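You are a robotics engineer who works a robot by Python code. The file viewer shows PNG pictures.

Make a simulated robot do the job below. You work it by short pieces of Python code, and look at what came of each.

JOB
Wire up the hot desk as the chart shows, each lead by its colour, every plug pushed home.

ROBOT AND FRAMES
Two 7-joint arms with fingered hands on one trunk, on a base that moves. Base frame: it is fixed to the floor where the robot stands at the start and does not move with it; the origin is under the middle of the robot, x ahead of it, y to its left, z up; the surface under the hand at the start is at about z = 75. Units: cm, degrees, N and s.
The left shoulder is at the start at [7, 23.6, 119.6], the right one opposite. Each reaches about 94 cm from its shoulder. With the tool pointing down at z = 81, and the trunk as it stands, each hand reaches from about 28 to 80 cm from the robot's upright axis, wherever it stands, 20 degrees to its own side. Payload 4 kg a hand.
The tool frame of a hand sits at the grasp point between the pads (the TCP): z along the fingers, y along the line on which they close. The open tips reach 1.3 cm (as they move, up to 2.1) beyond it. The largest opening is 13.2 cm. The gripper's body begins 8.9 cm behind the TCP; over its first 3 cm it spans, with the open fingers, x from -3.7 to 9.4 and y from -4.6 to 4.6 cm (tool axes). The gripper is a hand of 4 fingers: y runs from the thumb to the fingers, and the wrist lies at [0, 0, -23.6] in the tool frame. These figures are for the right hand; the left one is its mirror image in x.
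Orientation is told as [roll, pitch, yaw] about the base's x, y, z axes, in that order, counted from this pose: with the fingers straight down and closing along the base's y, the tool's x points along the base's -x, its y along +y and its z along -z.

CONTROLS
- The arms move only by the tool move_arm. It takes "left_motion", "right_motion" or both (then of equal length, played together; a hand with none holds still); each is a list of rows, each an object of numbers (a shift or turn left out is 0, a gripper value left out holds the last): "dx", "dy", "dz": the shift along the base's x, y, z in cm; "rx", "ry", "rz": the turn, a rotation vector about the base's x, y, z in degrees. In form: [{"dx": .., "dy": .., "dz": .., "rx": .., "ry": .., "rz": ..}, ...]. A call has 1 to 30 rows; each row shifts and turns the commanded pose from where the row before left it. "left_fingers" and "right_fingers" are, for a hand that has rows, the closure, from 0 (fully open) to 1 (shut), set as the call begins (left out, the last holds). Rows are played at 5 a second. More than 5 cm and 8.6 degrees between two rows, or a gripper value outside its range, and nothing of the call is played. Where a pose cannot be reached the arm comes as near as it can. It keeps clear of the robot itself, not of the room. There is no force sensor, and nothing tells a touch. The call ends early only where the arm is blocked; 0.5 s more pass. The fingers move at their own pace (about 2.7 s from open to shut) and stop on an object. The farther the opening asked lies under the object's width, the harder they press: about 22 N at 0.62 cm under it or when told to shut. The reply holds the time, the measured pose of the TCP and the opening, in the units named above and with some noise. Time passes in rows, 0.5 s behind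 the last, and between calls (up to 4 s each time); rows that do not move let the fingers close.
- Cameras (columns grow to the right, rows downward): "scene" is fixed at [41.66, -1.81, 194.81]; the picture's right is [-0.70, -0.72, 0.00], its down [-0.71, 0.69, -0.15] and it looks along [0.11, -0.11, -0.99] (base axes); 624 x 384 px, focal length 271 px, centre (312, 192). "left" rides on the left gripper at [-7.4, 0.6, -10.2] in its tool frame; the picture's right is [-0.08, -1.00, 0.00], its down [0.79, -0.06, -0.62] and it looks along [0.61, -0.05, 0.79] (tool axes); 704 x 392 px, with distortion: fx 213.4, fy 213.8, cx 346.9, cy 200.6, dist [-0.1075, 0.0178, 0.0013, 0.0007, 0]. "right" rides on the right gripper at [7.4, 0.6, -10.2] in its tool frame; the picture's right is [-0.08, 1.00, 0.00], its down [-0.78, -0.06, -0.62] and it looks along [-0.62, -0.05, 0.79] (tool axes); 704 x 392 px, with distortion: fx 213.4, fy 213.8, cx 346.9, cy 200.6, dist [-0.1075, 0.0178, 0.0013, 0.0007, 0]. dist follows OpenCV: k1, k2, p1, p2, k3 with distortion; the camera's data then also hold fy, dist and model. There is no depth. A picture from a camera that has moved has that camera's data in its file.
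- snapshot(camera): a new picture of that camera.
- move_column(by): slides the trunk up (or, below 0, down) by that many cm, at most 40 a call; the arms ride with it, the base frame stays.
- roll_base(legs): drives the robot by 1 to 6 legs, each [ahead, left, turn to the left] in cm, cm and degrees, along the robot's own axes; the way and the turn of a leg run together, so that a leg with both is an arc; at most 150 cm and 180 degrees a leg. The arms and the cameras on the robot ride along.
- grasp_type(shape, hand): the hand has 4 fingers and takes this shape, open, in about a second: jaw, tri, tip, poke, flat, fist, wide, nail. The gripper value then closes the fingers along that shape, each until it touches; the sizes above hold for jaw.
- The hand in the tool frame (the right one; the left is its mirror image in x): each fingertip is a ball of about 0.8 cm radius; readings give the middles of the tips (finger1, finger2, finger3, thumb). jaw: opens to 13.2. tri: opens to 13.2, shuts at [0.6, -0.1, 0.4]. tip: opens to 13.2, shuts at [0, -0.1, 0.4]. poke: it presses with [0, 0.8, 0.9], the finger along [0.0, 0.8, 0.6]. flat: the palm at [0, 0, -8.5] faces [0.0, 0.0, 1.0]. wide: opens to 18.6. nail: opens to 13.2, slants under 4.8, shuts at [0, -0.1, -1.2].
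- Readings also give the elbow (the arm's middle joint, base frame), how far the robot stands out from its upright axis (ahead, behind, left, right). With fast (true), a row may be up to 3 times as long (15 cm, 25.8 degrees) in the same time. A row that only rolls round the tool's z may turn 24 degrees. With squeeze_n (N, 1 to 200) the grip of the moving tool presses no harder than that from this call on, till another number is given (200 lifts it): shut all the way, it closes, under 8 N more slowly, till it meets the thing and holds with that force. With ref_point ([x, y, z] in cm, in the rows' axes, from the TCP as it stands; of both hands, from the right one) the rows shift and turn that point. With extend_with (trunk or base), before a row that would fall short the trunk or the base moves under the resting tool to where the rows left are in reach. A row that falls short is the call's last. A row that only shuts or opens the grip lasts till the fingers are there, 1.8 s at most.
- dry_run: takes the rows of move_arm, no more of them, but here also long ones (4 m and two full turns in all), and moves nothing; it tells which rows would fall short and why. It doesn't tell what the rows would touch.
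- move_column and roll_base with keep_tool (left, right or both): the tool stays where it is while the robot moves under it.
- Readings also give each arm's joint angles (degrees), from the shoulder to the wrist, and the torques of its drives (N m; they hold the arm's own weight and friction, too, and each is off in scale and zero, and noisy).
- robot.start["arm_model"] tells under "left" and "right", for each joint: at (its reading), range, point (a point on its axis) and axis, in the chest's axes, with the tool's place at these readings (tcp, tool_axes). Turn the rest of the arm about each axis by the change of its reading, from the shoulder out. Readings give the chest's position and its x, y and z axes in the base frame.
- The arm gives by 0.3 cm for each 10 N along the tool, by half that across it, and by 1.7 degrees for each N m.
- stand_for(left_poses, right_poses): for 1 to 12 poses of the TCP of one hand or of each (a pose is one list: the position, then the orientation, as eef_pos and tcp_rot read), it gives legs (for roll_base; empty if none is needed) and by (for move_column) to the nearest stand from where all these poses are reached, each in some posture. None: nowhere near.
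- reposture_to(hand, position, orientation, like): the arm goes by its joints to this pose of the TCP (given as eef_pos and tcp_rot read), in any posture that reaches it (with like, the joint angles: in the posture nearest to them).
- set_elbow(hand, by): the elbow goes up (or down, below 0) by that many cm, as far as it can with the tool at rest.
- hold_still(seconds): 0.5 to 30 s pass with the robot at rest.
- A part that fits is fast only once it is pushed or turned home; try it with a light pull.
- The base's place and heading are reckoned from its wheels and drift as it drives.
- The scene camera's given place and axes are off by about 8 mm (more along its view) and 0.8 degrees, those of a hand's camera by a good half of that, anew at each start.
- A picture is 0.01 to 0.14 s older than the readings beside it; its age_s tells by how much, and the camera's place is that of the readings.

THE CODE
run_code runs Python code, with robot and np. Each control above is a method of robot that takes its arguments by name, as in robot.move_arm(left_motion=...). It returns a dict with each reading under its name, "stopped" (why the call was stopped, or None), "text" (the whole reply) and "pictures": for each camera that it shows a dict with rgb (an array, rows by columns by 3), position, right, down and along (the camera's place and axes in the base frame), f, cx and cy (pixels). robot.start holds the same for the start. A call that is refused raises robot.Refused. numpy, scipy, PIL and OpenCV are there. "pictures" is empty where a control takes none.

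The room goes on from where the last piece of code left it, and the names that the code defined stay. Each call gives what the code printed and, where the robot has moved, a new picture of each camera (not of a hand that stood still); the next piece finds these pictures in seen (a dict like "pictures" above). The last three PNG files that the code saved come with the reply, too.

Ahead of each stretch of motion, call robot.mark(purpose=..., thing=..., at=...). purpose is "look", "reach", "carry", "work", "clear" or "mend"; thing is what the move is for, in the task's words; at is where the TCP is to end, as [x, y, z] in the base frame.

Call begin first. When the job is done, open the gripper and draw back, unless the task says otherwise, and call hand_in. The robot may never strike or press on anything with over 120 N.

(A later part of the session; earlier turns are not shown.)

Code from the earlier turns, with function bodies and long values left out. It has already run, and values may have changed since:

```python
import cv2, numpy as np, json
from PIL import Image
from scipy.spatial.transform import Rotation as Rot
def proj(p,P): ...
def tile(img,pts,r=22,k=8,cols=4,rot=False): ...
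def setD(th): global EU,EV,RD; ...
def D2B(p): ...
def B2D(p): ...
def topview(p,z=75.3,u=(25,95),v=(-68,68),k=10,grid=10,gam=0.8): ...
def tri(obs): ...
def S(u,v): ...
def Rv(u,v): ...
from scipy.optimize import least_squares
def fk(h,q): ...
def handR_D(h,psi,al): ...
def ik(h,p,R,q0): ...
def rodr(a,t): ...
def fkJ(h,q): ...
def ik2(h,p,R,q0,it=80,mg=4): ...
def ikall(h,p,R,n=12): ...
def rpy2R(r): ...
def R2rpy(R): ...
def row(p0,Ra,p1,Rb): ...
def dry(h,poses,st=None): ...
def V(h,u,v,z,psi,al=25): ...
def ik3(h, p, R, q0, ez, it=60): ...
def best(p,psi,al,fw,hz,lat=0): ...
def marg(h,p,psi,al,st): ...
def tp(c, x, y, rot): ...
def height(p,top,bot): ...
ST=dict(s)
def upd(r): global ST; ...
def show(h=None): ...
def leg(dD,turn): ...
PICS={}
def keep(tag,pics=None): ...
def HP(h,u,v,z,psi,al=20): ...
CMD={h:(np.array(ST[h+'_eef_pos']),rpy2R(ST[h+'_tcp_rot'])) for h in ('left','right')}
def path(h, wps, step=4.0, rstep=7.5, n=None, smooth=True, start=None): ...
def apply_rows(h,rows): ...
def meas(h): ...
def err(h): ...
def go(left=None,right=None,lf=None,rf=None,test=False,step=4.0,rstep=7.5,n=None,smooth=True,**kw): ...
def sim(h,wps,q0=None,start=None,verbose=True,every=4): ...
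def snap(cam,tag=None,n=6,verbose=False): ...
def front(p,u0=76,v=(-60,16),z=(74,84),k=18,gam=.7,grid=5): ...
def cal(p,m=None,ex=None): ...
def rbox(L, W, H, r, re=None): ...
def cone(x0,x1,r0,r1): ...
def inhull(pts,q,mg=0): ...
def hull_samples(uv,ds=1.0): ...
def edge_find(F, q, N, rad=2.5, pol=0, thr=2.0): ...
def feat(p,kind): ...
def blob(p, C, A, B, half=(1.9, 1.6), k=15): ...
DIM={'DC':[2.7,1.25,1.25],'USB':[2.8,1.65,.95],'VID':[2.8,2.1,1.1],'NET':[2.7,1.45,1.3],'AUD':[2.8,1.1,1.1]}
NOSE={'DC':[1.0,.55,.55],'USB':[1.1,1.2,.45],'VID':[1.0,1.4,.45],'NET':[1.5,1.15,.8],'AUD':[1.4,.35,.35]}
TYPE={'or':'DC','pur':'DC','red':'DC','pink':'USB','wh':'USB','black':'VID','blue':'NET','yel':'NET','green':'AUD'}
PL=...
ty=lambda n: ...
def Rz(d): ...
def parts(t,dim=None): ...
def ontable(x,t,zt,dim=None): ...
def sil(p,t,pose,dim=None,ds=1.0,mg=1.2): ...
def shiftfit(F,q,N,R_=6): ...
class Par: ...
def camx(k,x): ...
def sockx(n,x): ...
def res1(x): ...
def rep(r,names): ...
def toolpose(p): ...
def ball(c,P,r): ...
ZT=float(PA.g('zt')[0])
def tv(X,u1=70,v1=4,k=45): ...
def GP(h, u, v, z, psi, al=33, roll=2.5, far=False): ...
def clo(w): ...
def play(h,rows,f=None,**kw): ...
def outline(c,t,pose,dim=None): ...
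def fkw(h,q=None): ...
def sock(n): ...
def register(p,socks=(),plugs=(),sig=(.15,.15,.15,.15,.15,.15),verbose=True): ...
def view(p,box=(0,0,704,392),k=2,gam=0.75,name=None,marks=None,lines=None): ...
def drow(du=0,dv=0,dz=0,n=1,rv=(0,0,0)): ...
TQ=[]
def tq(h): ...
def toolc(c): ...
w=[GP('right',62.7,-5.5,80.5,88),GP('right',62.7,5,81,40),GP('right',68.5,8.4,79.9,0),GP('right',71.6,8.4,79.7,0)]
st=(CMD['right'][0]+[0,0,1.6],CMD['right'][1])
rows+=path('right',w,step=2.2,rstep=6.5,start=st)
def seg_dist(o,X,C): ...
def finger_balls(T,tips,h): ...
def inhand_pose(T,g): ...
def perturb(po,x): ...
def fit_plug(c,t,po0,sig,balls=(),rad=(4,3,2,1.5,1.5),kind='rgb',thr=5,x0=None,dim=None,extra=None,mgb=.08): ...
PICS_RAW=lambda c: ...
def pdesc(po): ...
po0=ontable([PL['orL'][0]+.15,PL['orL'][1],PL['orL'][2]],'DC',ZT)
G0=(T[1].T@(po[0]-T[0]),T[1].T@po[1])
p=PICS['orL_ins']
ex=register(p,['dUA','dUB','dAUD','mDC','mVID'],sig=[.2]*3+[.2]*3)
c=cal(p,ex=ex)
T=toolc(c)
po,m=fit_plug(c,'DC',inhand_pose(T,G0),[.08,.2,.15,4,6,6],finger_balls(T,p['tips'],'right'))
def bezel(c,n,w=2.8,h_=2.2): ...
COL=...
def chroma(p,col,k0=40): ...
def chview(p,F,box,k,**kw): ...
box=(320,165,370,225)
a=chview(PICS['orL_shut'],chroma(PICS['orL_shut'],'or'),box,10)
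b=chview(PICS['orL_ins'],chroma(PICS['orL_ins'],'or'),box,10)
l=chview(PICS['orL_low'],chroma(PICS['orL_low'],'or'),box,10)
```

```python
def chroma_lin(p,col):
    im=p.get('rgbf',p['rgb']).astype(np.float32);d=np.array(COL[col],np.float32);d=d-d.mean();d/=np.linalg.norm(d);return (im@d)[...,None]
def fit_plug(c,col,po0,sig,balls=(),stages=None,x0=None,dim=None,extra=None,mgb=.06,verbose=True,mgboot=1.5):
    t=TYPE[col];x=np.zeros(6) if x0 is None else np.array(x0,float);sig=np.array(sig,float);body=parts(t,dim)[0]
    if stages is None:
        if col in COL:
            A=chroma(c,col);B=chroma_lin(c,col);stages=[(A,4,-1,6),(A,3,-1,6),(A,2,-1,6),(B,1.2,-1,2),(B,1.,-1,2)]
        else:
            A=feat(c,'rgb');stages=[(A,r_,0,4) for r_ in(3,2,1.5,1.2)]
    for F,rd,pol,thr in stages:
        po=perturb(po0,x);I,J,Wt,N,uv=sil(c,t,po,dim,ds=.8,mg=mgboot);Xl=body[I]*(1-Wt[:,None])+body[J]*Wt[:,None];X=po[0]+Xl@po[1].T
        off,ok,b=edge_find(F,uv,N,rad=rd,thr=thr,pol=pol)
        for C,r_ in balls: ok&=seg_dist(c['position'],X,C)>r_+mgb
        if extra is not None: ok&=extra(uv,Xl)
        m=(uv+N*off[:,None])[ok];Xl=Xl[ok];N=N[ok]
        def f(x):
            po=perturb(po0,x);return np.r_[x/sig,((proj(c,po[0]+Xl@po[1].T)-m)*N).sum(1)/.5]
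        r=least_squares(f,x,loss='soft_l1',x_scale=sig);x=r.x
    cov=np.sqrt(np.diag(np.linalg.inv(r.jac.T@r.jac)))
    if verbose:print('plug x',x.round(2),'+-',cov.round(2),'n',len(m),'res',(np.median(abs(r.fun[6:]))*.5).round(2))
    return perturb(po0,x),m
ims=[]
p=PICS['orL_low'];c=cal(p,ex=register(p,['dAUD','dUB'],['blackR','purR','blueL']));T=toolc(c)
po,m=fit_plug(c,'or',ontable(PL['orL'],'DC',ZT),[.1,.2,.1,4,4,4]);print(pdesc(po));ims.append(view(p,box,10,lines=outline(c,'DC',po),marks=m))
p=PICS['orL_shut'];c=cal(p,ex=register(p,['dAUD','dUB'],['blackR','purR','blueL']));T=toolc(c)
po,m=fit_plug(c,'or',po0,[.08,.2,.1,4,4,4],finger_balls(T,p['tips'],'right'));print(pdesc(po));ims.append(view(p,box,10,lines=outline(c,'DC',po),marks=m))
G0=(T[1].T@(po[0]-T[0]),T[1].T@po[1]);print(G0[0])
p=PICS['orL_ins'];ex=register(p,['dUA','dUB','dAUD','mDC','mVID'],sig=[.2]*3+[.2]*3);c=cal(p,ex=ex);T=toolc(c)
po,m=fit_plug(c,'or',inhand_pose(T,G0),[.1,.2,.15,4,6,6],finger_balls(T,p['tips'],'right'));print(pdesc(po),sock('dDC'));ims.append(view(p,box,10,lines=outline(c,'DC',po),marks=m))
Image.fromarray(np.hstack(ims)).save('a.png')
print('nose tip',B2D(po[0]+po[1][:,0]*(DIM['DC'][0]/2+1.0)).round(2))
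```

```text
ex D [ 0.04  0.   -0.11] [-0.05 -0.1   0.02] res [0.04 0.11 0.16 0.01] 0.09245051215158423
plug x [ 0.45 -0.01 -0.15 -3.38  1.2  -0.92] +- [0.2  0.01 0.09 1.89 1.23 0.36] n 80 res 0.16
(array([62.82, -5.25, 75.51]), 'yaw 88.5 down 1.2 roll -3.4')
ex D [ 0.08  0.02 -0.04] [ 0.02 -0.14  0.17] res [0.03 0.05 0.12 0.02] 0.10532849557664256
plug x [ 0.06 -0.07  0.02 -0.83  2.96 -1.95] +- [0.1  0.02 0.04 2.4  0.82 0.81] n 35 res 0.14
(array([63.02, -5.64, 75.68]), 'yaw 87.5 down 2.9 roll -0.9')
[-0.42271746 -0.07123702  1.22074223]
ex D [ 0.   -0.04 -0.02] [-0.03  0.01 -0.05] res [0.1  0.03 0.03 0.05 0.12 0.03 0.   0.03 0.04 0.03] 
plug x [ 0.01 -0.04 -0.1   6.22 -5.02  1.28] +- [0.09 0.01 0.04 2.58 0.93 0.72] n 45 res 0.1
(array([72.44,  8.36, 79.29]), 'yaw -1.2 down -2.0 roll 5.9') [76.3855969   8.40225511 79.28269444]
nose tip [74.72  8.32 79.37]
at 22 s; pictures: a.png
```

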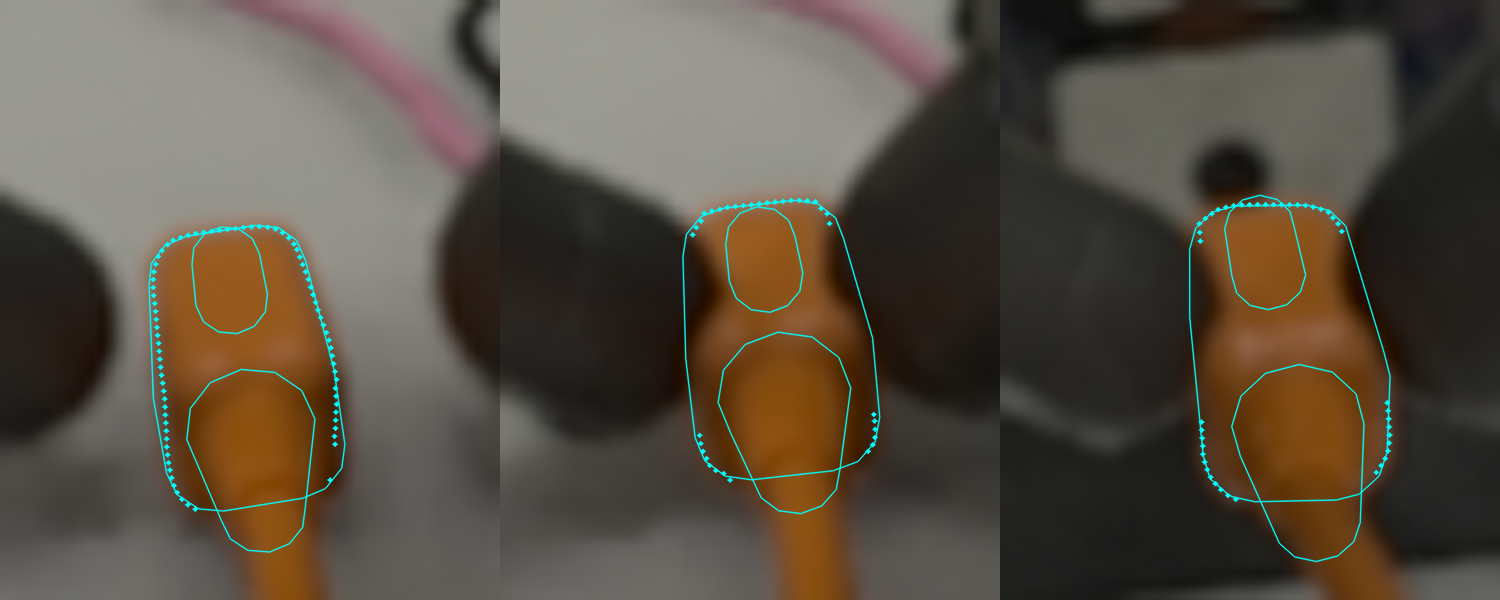

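```python
robot.mark(purpose='work',thing="orange plug into DOCK DC",at=(CMD['right'][0]+D2B((3,.07,-.06))).tolist())
G1=(T[1].T@(po[0]-T[0]),T[1].T@po[1])
play('right',drow(1.0,.07,-.06,2)+drow(1.2,n=4));tq('right');print(ST['right_fingertips'])
def check(h,tag,col,G,socks,target,sig=(.1,.1,.1,3,4,4),bx=None,name='a.png',extra=None):
    p=snap(h,tag);ex=register(p,socks,sig=[.2]*6);c=cal(p,ex=ex);T=toolc(c);print('tool-cmd',B2D(T[0]-CMD[h][0]).round(2),B2D(Rot.from_matrix(T[1]@CMD[h][1].T).as_rotvec(degrees=True)).round(2))
    t=TYPE[col];po,m=fit_plug(c,col,inhand_pose(T,G),sig,finger_balls(T,p['tips'],h),extra=extra)
    S_=sock(target);fr=B2D(po[0]+po[1][:,0]*DIM[t][0]/2);tp_=B2D(po[0]+po[1][:,0]*(DIM[t][0]/2+NOSE[t][0]))
    print(pdesc(po),'front-sock',(fr-S_).round(2),'tip-sock',(tp_-S_).round(2))
    u=proj(c,po[0]);bx=bx or (u[0]-36,u[1]-28,u[0]+36,u[1]+42)
    Image.fromarray(np.hstack([view(p,bx,10,gam=.6),view(p,bx,10,gam=.6,lines=outline(c,t,po)+[bezel(c,target)],marks=list(m)+[proj(c,D2B(S_))])])).save(name)
    return dict(p=p,c=c,T=T,po=po,G=(T[1].T@(po[0]-T[0]),T[1].T@po[1]),front=fr-S_,tip=tp_-S_)
K=check('right','orL_half','or',G1,['dUA','dUB','dAUD','mDC'],'dDC')
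```

```text
right err [-0.19 -0.03  0.09] [0.35 0.05 0.05] w 0.8
tq [19.35, 1.21, 9.15, 2.9, 1.49, -0.74, 0.0]
[[2.31, 7.75, 0.42], [-0.03, 1.07, 0.54], [-2.32, 7.87, 0.35], [0.03, -1.31, 0.34]]
ex D [-0.07  0.1   0.05] [-0.22 -0.03 -0.03] res [0.01 0.08 0.03 0.01 0.08 0.01 0.07 0.1 ] 
tool-cmd [-0.12  0.01  0.1 ] [ 0.26 -0.   -0.04]
plug x [-0.01  0.02 -0.   -0.44  0.19 -0.81] +- [0.08 0.01 0.04 2.07 0.84 0.79] n 43 res 0.11
(array([74.44,  8.41, 79.23]), 'yaw -1.8 down -1.7 roll 5.5') front-sock [-0.67 -0.03 -0.01] tip-sock [ 0.33 -0.07  0.02]
at 24 s; pictures: scene, right, a.png
```

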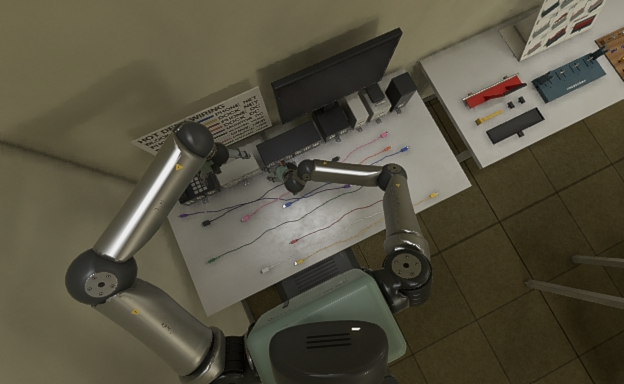

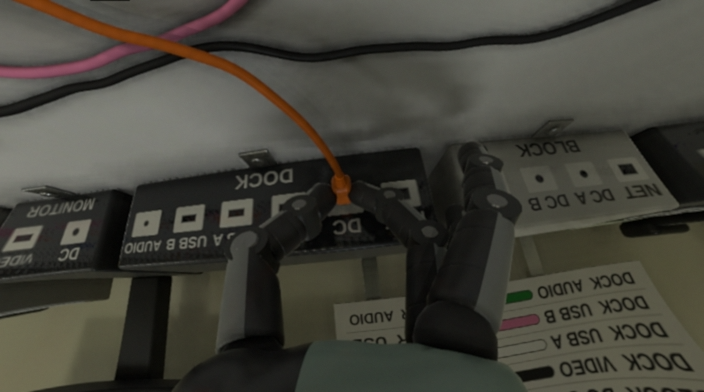

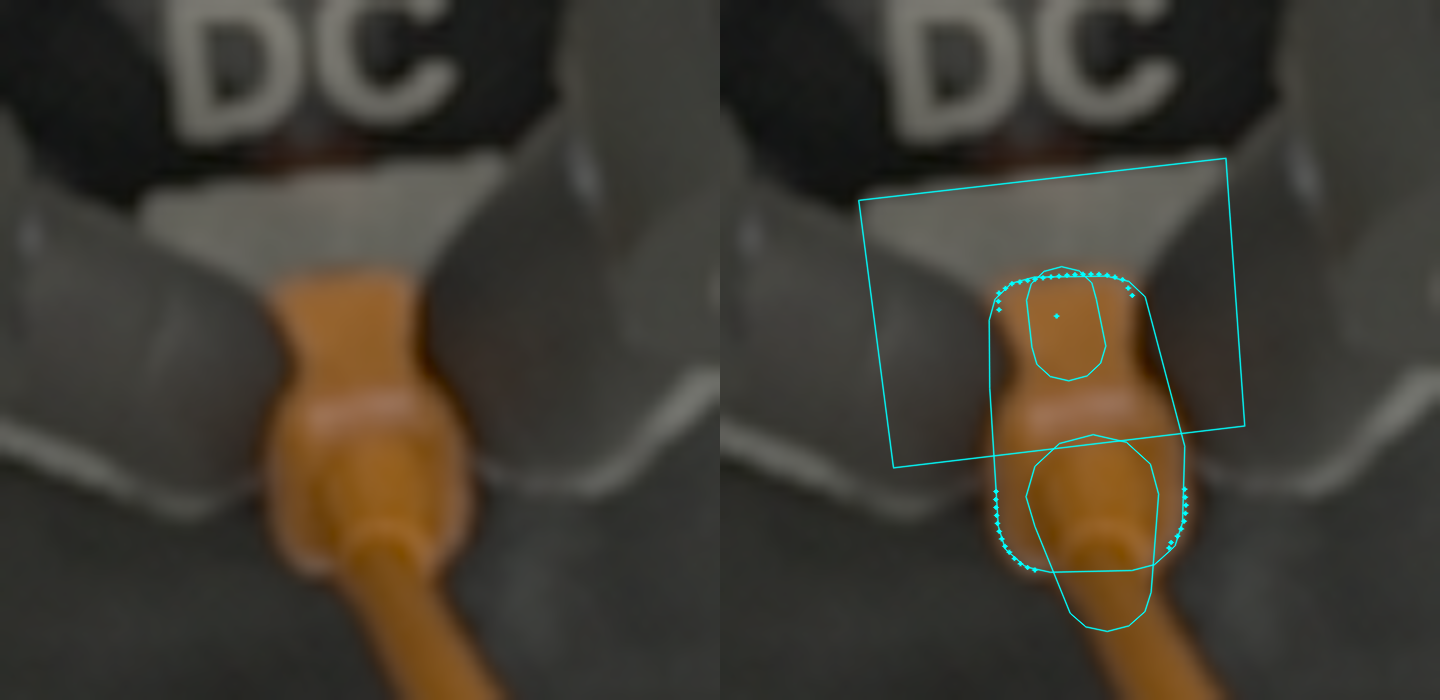

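```python
def force(h,t1,t0,q=None):
    P,R,J,CA=fkw(h,q);A=(RD.T@CA.T@J[:3]).T/100;dt=np.array(t1)-np.array(t0);w_=1/np.array([.8,.8,.5,.5,.15,.12,.1])
    F=np.linalg.lstsq(A*w_[:,None],dt*w_,rcond=None)[0];return F.round(1),(dt-A@F).round(2)
print(force('right',TQ[-1][1],TQ[-2][1]))
print([B2D(K['T'][0]+K['T'][1]@t_).round(2) for t_ in K['p']['tips']])
g=snap('left','obs_left');gc=cal(g);u=proj(gc,K['po'][0]);print(u)
view(g,(max(u[0]-70,0),max(u[1]-50,0),u[0]+70,u[1]+60),8,name='a.png');
```

```text
(array([ 5.2,  0.7, -1.7]), array([ 1.35, -0.39,  0.23, -0.51, -0.16,  0.08, -0.  ]))
[array([71.72, 16.29, 78.89]), array([73.75,  9.56, 79.74]), array([75.57, 16.28, 81.48]), array([73.59,  7.17, 79.76])]
[431.33561281  81.20875816]
at 24 s; pictures: a.png
```

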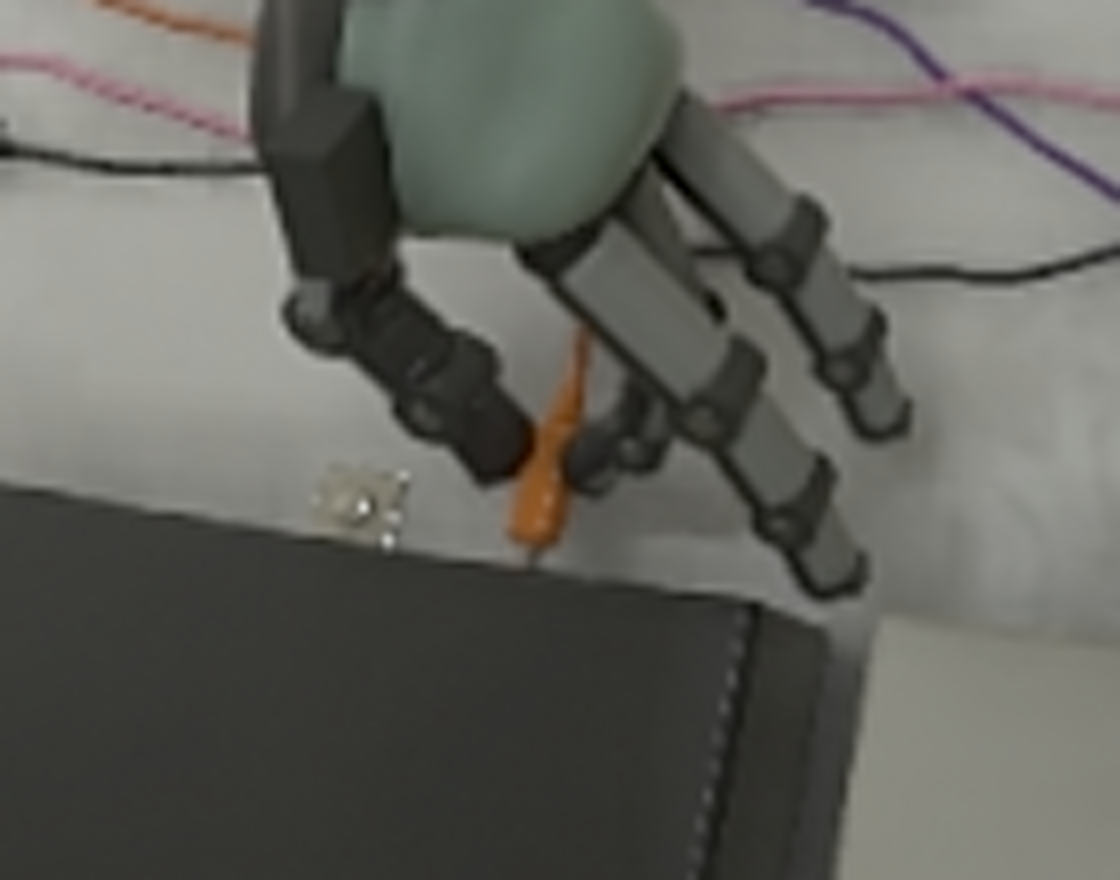

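```python
t0=TQ[-2][1]
play('right',drow(1.0,n=4));tq('right');print(force('right',TQ[-1][1],t0))
K=check('right','orL_home','or',K['G'],['dUA','dUB','dAUD','mDC'],'dDC')
g=snap('left','obs_left2');view(g,(u[0]-40,u[1]-30,u[0]+50,u[1]+30),12,name='b.png');
```

```text
right err [-0.48  0.02 -0.02] [0.27 0.16 0.1 ] w 0.85
tq [22.52, 1.38, 11.26, 1.3, 2.58, -1.36, 0.02]
(array([13.2,  1.5, -3.1]), array([ 1.5 , -0.68,  0.29, -0.65, -0.19,  0.08,  0.02]))
ex D [ 0.01 -0.06 -0.01] [-0.15 -0.01  0.05] res [0.01 0.08 0.08 0.01 0.1  0.01 0.   0.1 ] 
tool-cmd [-0.36  0.03  0.03] [0.2  0.07 0.09]
plug x [-0.07 -0.01  0.07 -4.83 -0.64 -2.41] +- [0.11 0.01 0.05 2.88 0.99 0.77] n 40 res 0.16
(array([75.13,  8.41, 79.23]), 'yaw -4.1 down -2.1 roll 0.7') front-sock [ 0.01 -0.08 -0.01] tip-sock [ 1.01 -0.15  0.03]
at 25 s; pictures: scene, right, a.png, b.png
```

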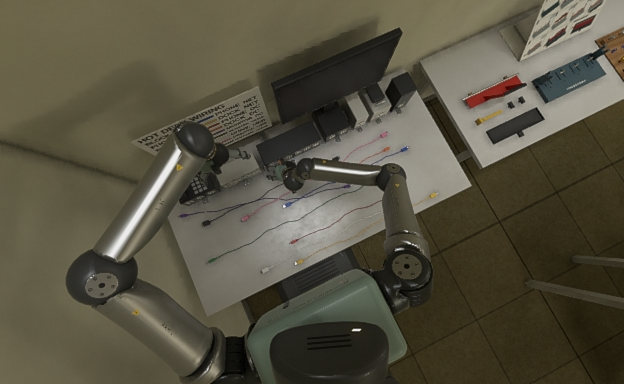

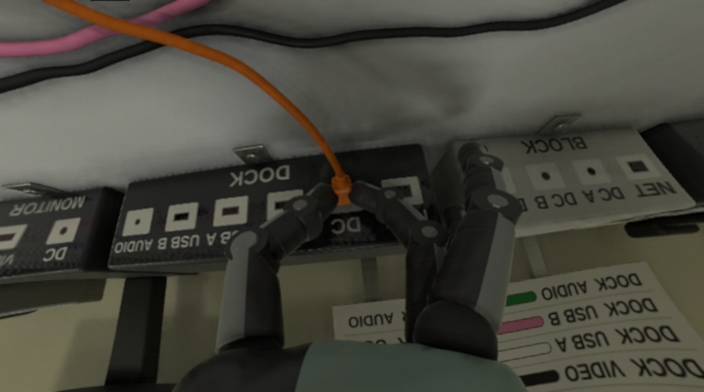

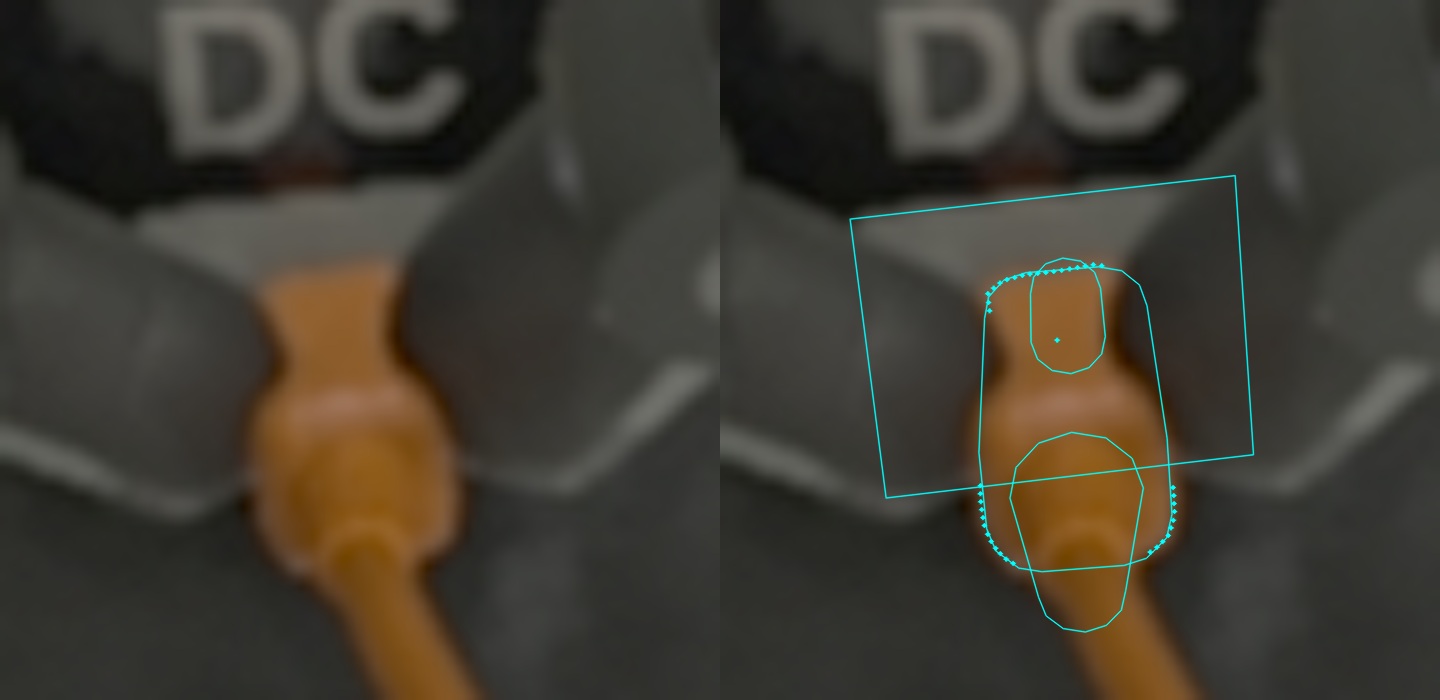

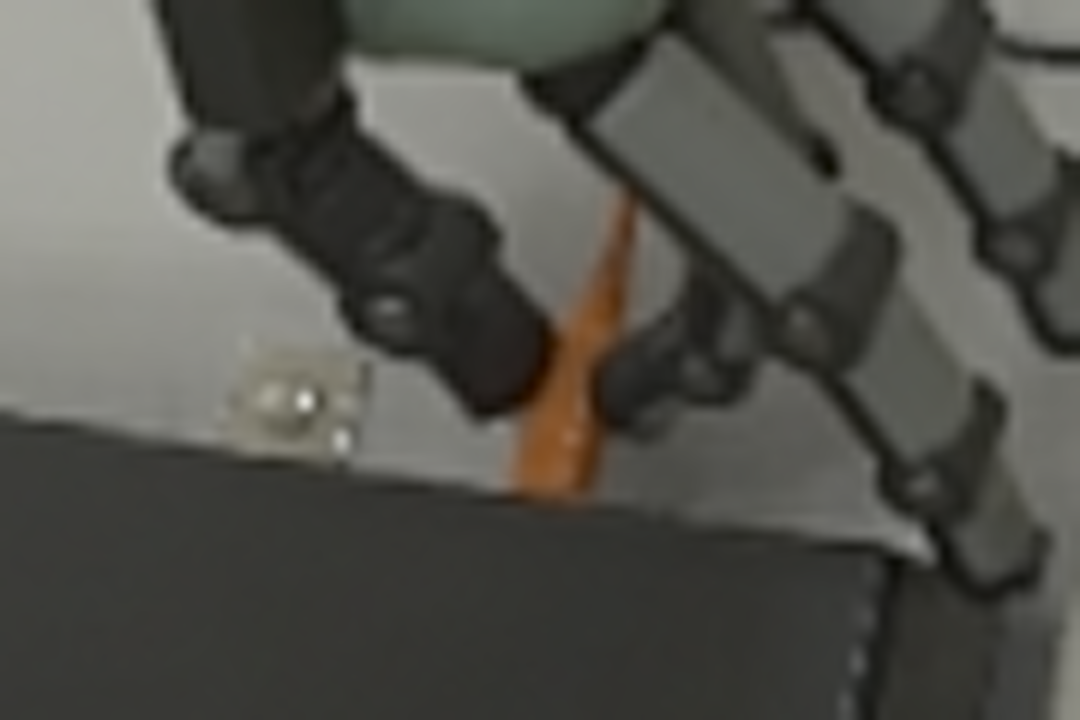

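```python
P1=K['T'][0].copy()
play('right',drow(.28,n=2));tq('right');print(force('right',TQ[-1][1],t0))
K=check('right','orL_home2','or',K['G'],['dUA','dUB','dAUD','mDC'],'dDC');print('advance',B2D(K['T'][0]-P1).round(2),ST['right_fingertips'])
g=snap('left','obs_left3');view(g,(u[0]-40,u[1]-30,u[0]+50,u[1]+30),12,name='b.png');
```

```text
right err [-0.73  0.03 -0.02] [0.19 0.26 0.24] w 0.86
tq [24.17, 1.03, 13.02, 1.01, 3.12, -1.5, 0.03]
(array([16.2,  2.4, -2.5]), array([ 1.4 , -0.63,  0.83, -0.89, -0.26,  0.13,  0.03]))
ex D [-0.   -0.07 -0.  ] [-0.13 -0.    0.03] res [0.01 0.07 0.09 0.01 0.11 0.01 0.01 0.08] 
tool-cmd [-0.62  0.03  0.03] [0.16 0.17 0.13]
plug x [-0.05  0.    0.02 -1.77  0.36  0.1 ] +- [0.09 0.01 0.05 2.12 0.87 0.78] n 42 res 0.09
(array([75.09,  8.41, 79.24]), 'yaw -4.0 down -1.7 roll -1.1') front-sock [-0.02 -0.08 -0.  ] tip-sock [ 0.97 -0.15  0.02]
advance [ 0.02 -0.01 -0.  ] [[2.31, 7.75, 0.42], [-0.03, 1.07, 0.54], [-2.28, 7.74, 0.39], [0.0, -1.13, 0.18]]
at 25 s; pictures: scene, a.png, b.png
```

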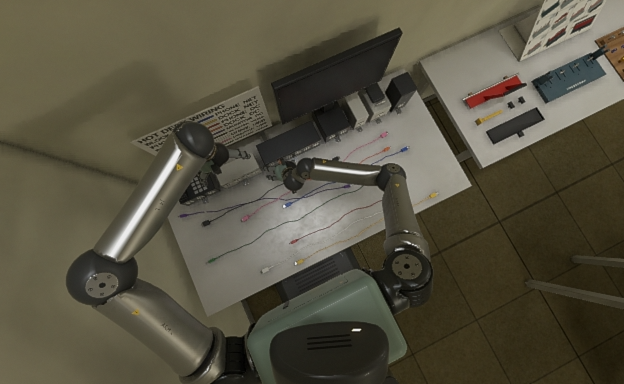

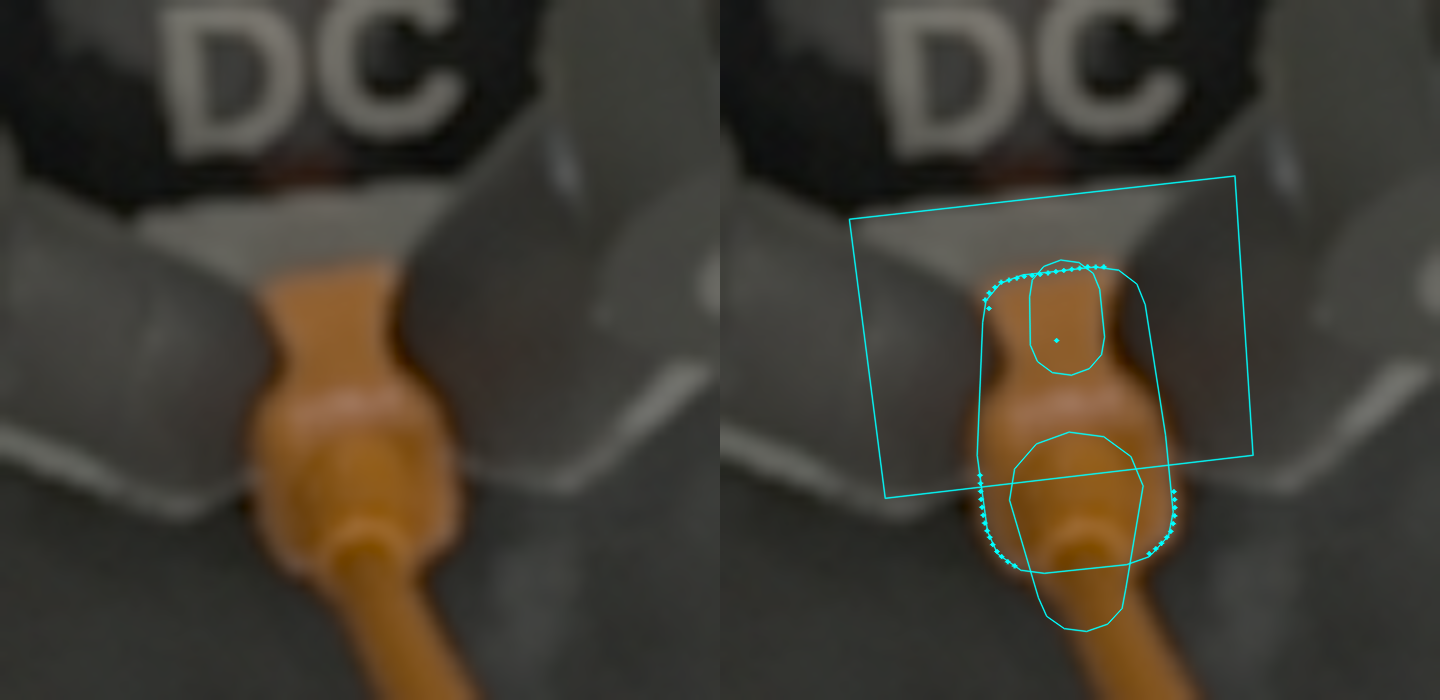

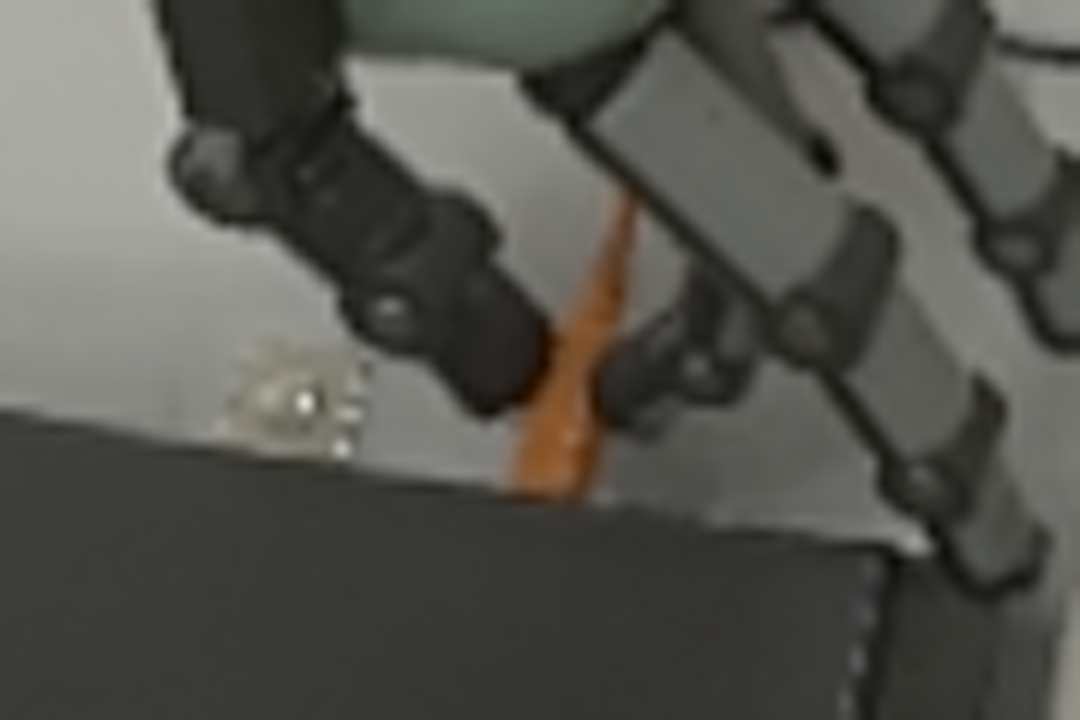

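```python
P1=K['T'][0].copy()
play('right',drow(-.85,n=3)+drow(n=2),squeeze_n=10);tq('right');print(force('right',TQ[-1][1],t0),ST['right_fingertips'])
K=check('right','orL_pull','or',K['G'],['dUA','dUB','dAUD','mDC'],'dDC');print('advance',B2D(K['T'][0]-P1).round(2))
```

```text
right err [-0.05  0.15  0.2 ] [ 0.27  0.06 -0.  ] w 0.81
tq [17.17, 0.84, 8.1, 3.62, 1.11, -0.43, 0.04]
(array([ 2.2,  0.7, -1.7]), array([ 0.67, -0.44,  0.21, -0.34, -0.1 ,  0.04,  0.04])) [[2.31, 7.75, 0.42], [-0.03, 1.07, 0.54], [-2.28, 7.74, 0.39], [-0.05, -1.37, 0.33]]
ex D [0.04 0.03 0.03] [-0.13 -0.02  0.02] res [0.03 0.07 0.02 0.03 0.13 0.02 0.05 0.08] 
tool-cmd [0.07 0.06 0.1 ] [ 0.26 -0.08 -0.06]
plug x [-0.   -0.   -0.02  0.72  0.97  2.5 ] +- [0.08 0.01 0.04 1.68 0.77 0.63] n 51 res 0.08
(array([74.93,  8.44, 79.29]), 'yaw -1.7 down -0.9 roll -0.4') front-sock [-0.18 -0.    0.03] tip-sock [ 0.82 -0.03  0.05]
advance [-0.16  0.03  0.07]
at 27 s; pictures: scene, a.png
```

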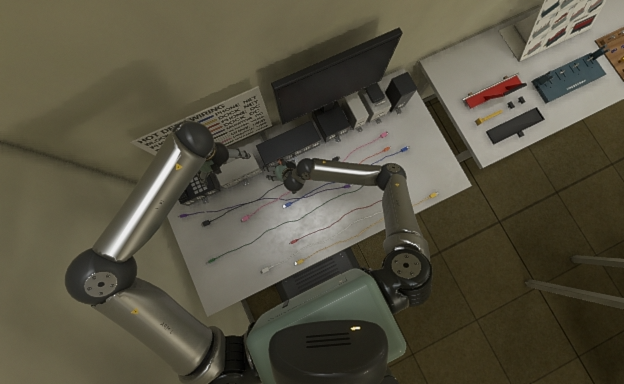

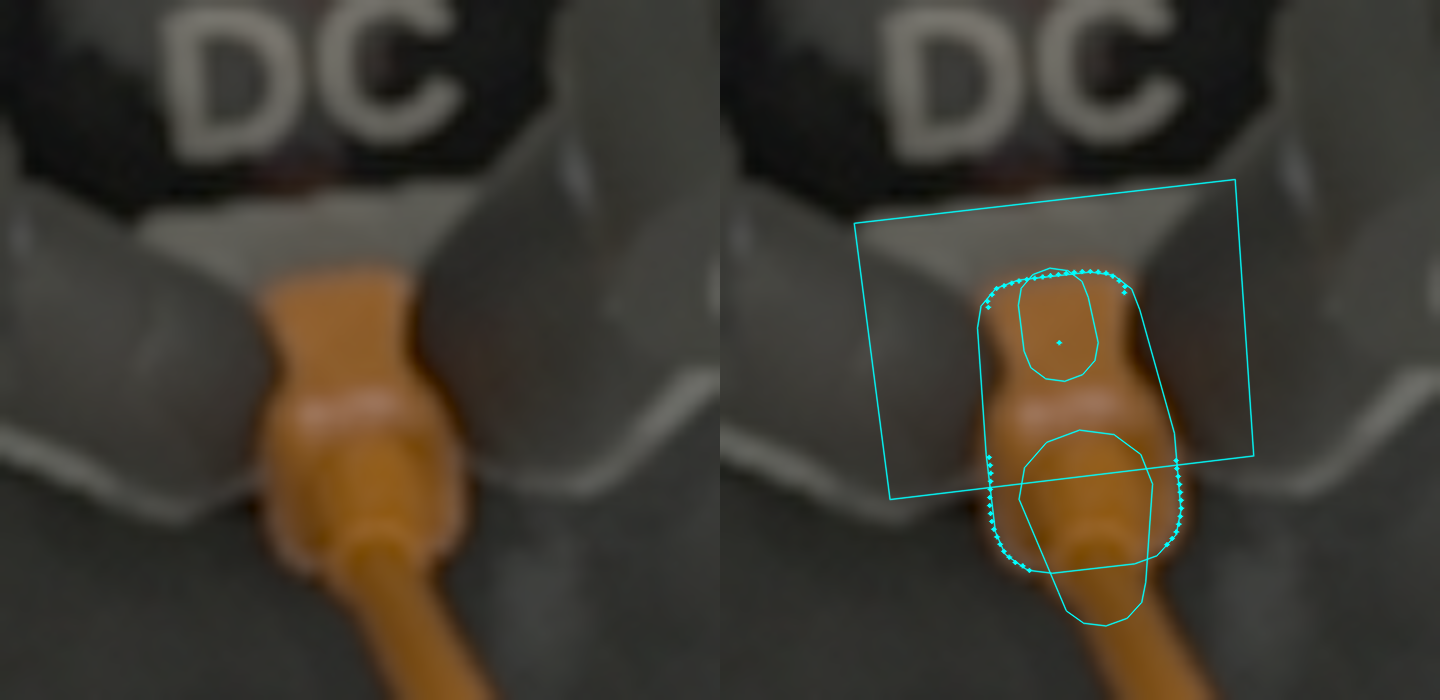

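```python
g=snap('left','obs_left4',n=10)
bx=(int(u[0])-16,int(u[1])-14,int(u[0])+16,int(u[1])+26)
Image.fromarray(np.hstack([view(PICS[k],bx,14) for k in('obs_left2','obs_left3','obs_left4')])).save('a.png')
for k in('obs_left','obs_left2','obs_left3','obs_left4'):
    A=chroma_lin(PICS[k],'or')[...,0];A=np.maximum(A-8,0)[bx[1]:bx[3],bx[0]:bx[2]]
    print(k,(A.sum(1)/A.max()).round(1))
```

```text
obs_left [0.  0.  0.  0.  0.1 1.  2.8 4.5 5.5 5.8 5.8 5.6 5.2 4.6 3.9 3.3 2.8 2.5
 2.7 3.2 3.4 3.2 2.8 2.6 2.3 1.9 1.5 1.2 1.  0.9 0.8 0.6 0.4 0.1 0.  0.
 0.  0.  0.  0. ]
obs_left2 [0.  0.2 2.  4.2 5.5 5.8 5.7 5.5 5.  4.4 3.7 3.1 2.7 2.5 2.9 3.5 3.8 3.6
 3.  2.3 1.8 1.4 1.1 1.  1.  1.  0.8 0.5 0.1 0.  0.  0.  0.  0.  0.  0.
 0.  0.  0.  0. ]
obs_left3 [0.  0.  1.5 3.9 5.5 5.9 5.8 5.6 5.2 4.6 3.9 3.2 2.7 2.6 2.9 3.4 3.7 3.4
 2.9 2.4 1.9 1.6 1.2 1.  0.9 1.  0.9 0.5 0.1 0.  0.  0.  0.  0.  0.  0.
 0.  0.  0.  0. ]
obs_left4 [0.  0.  0.6 2.6 4.6 5.6 5.7 5.6 5.4 5.2 4.7 4.1 3.6 3.3 3.3 3.5 3.8 3.7
 3.3 2.9 2.6 2.2 1.7 1.3 0.9 0.7 0.5 0.4 0.3 0.1 0.  0.  0.  0.  0.  0.
 0.  0.  0.  0. ]
at 27 s; pictures: a.png
```

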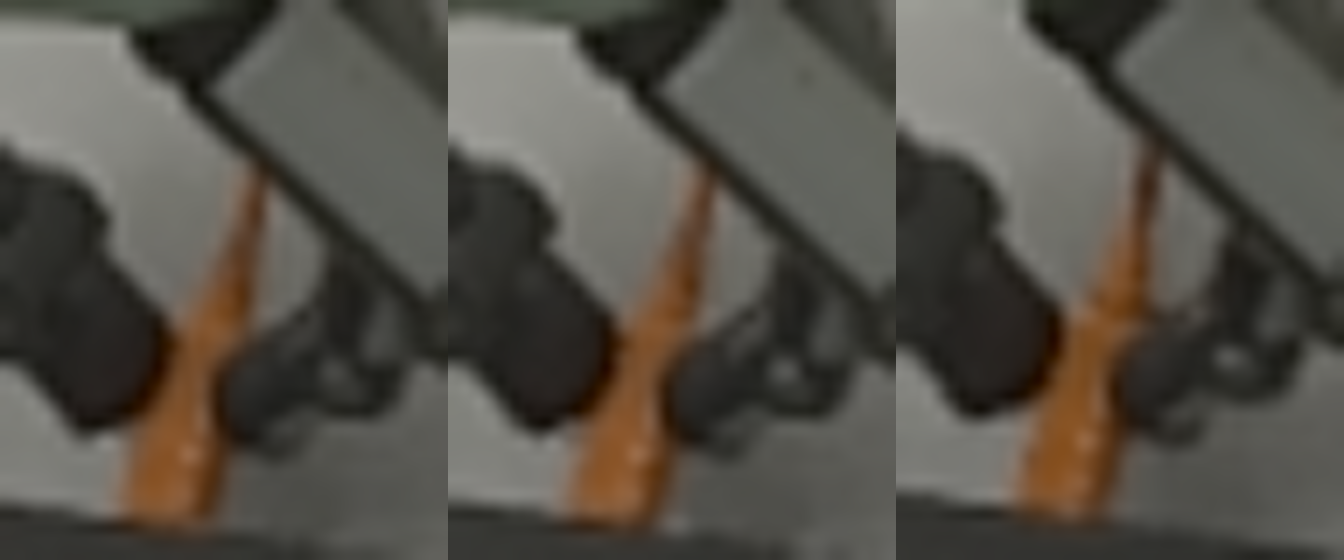

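```python
P1=K['T'][0].copy()
play('right',drow(-.18,n=1)+drow(n=1));tq('right');print(force('right',TQ[-1][1],t0),ST['right_fingertips'])
K=check('right','orL_pull2','or',K['G'],['dUA','dUB','dAUD','mDC'],'dDC');print('advance',B2D(K['T'][0]-P1).round(2))
g=snap('left','obs_left5',n=10)
Image.fromarray(np.hstack([view(PICS[k],bx,14) for k in('obs_left3','obs_left4','obs_left5')])).save('b.png')
```

```text
right err [ 0.07 -0.01  0.09] [ 0.27 -0.04 -0.1 ] w 0.73
tq [15.99, -0.27, 7.33, 4.55, 0.66, -0.03, 0.08]
(array([-1.7,  0.9, -0.6]), array([ 0.74, -0.84,  0.29, -0.46, -0.14,  0.03,  0.08])) [[2.31, 8.26, 0.12], [0.01, 1.14, 0.59], [-2.32, 8.33, 0.12], [-0.05, -1.37, 0.33]]
ex D [0.01 0.01 0.03] [-0.09 -0.01  0.01] res [0.01 0.05 0.04 0.01 0.09 0.01 0.03 0.05] 
tool-cmd [0.17 0.03 0.08] [ 0.21 -0.12 -0.12]
plug x [ 0.02 -0.01 -0.    0.34 -0.82  0.56] +- [0.08 0.01 0.04 1.83 0.86 0.6 ] n 48 res 0.07
(array([74.87,  8.4 , 79.27]), 'yaw -1.2 down -1.8 roll -0.1') front-sock [-0.24 -0.03  0.03] tip-sock [ 0.76 -0.05  0.06]
advance [-0.08 -0.03 -0.02]
at 28 s; pictures: scene, a.png, b.png
```

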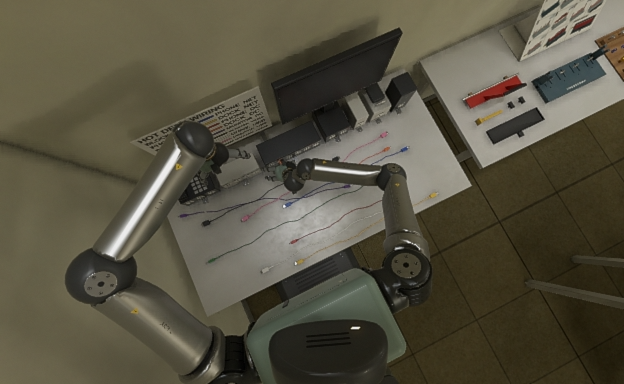

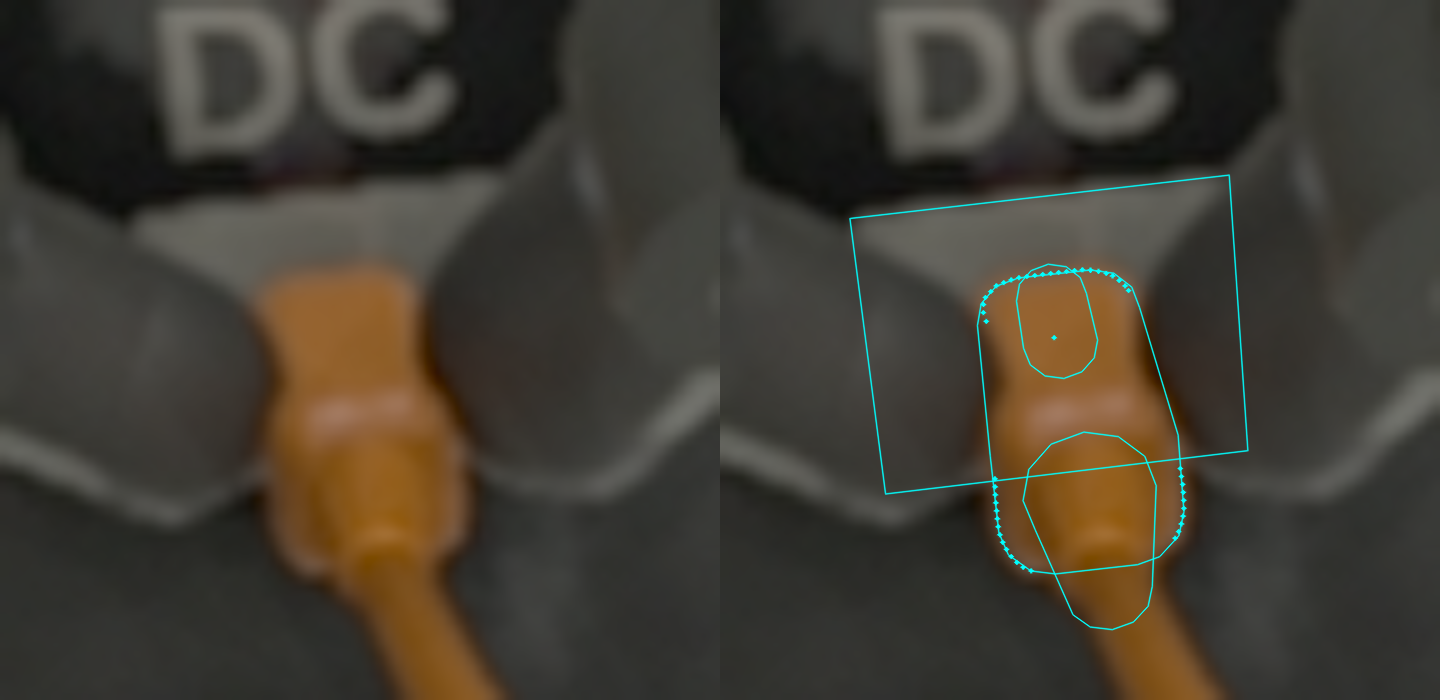

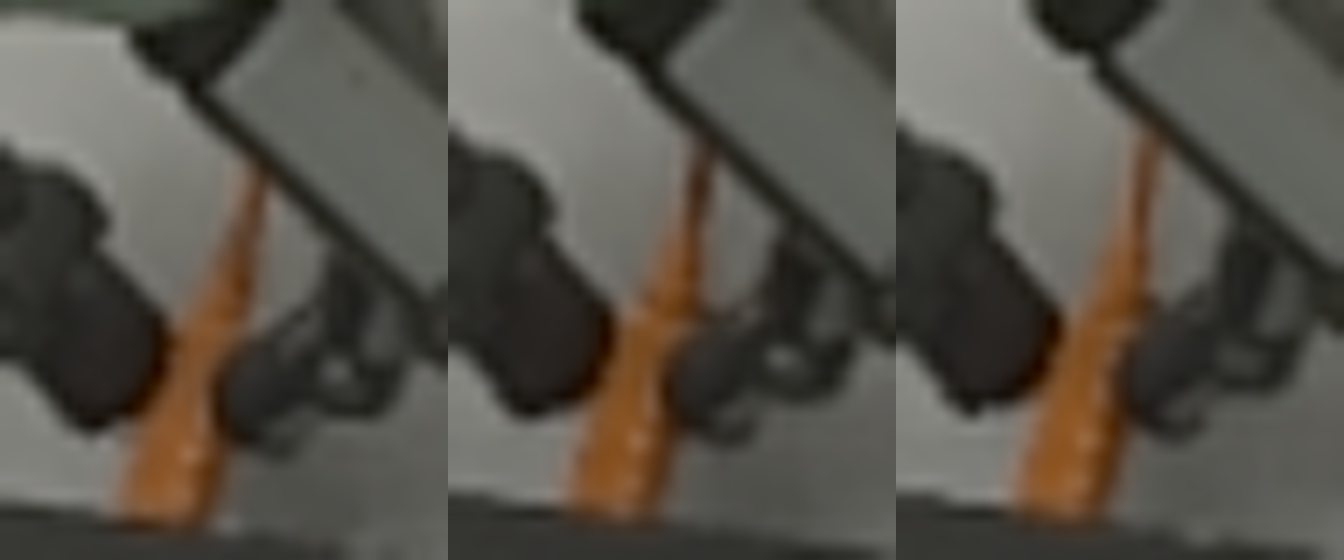

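```python
Phome=B2D(P1)[0]+.16
play('right',drow(.8,n=4),squeeze_n=200);tq('right');print(force('right',TQ[-1][1],t0),ST['right_fingertips'])
K=check('right','orL_h3','or',K['G'],['dUA','dUB','dAUD','mDC'],'dDC');print('rel. to stop',B2D(K['T'][0])[0]-Phome)
play('right',drow(-.3,n=1));tq('right');print(force('right',TQ[-1][1],t0),ST['right_fingertips'])
K=check('right','orL_h4','or',K['G'],['dUA','dUB','dAUD','mDC'],'dDC');print('rel. to stop',B2D(K['T'][0])[0]-Phome)
g=snap('left','obs_left6',n=10)
```

```text
right err [-0.47  0.04  0.  ] [0.19 0.06 0.14] w 0.83
tq [21.06, 0.47, 10.65, 2.39, 2.12, -0.96, 0.05]
(array([ 9.1,  1.7, -1.7]), array([ 1.25, -0.86,  0.49, -0.71, -0.21,  0.08,  0.05])) [[2.31, 7.7, 0.44], [0.04, 0.98, 0.48], [-2.31, 7.76, 0.41], [0.04, -1.24, 0.32]]
ex D [-0.01 -0.05  0.06] [-0.08 -0.02 -0.01] res [0.02 0.04 0.06 0.02 0.13 0.   0.04 0.04] 
tool-cmd [-0.49  0.1   0.07] [0.17 0.27 0.14]
plug x [-0.01 -0.03  0.02 -0.25  0.17 -1.74] +- [0.08 0.01 0.04 2.07 0.82 0.77] n 39 res 0.07
(array([75.  ,  8.44, 79.27]), 'yaw -2.7 down -1.2 roll -0.3') front-sock [-0.11 -0.02  0.01] tip-sock [ 0.89 -0.07  0.04]
rel. to stop -0.09894362487952435
right err [-0.19  0.04 -0.02] [0.27 0.06 0.1 ] w 0.87
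tq [18.5, 0.43, 9.41, 3.82, 1.71, -0.49, 0.09]
(array([ 4.8,  2. , -1. ]), array([ 0.39, -0.15,  0.39, -0.31, -0.09,  0.05,  0.09])) [[2.31, 7.7, 0.44], [0.04, 0.98, 0.48], [-2.31, 7.76, 0.41], [-0.02, -1.31, 0.17]]
ex D [ 0.01 -0.06  0.07] [-0.08 -0.02  0.01] res [0.01 0.03 0.07 0.01 0.11 0.   0.02 0.04] 
tool-cmd [-0.19  0.08  0.05] [0.19 0.18 0.07]
plug x [-0.02  0.01  0.03 -0.31  0.5  -0.4 ] +- [0.08 0.01 0.04 2.01 0.79 0.75] n 42 res 0.08
(array([74.98,  8.43, 79.28]), 'yaw -3.2 down -0.8 roll -0.6') front-sock [-0.13 -0.04  0.02] tip-sock [ 0.87 -0.09  0.03]
rel. to stop -0.09809488016506407
at 30 s; pictures: scene, a.png
```

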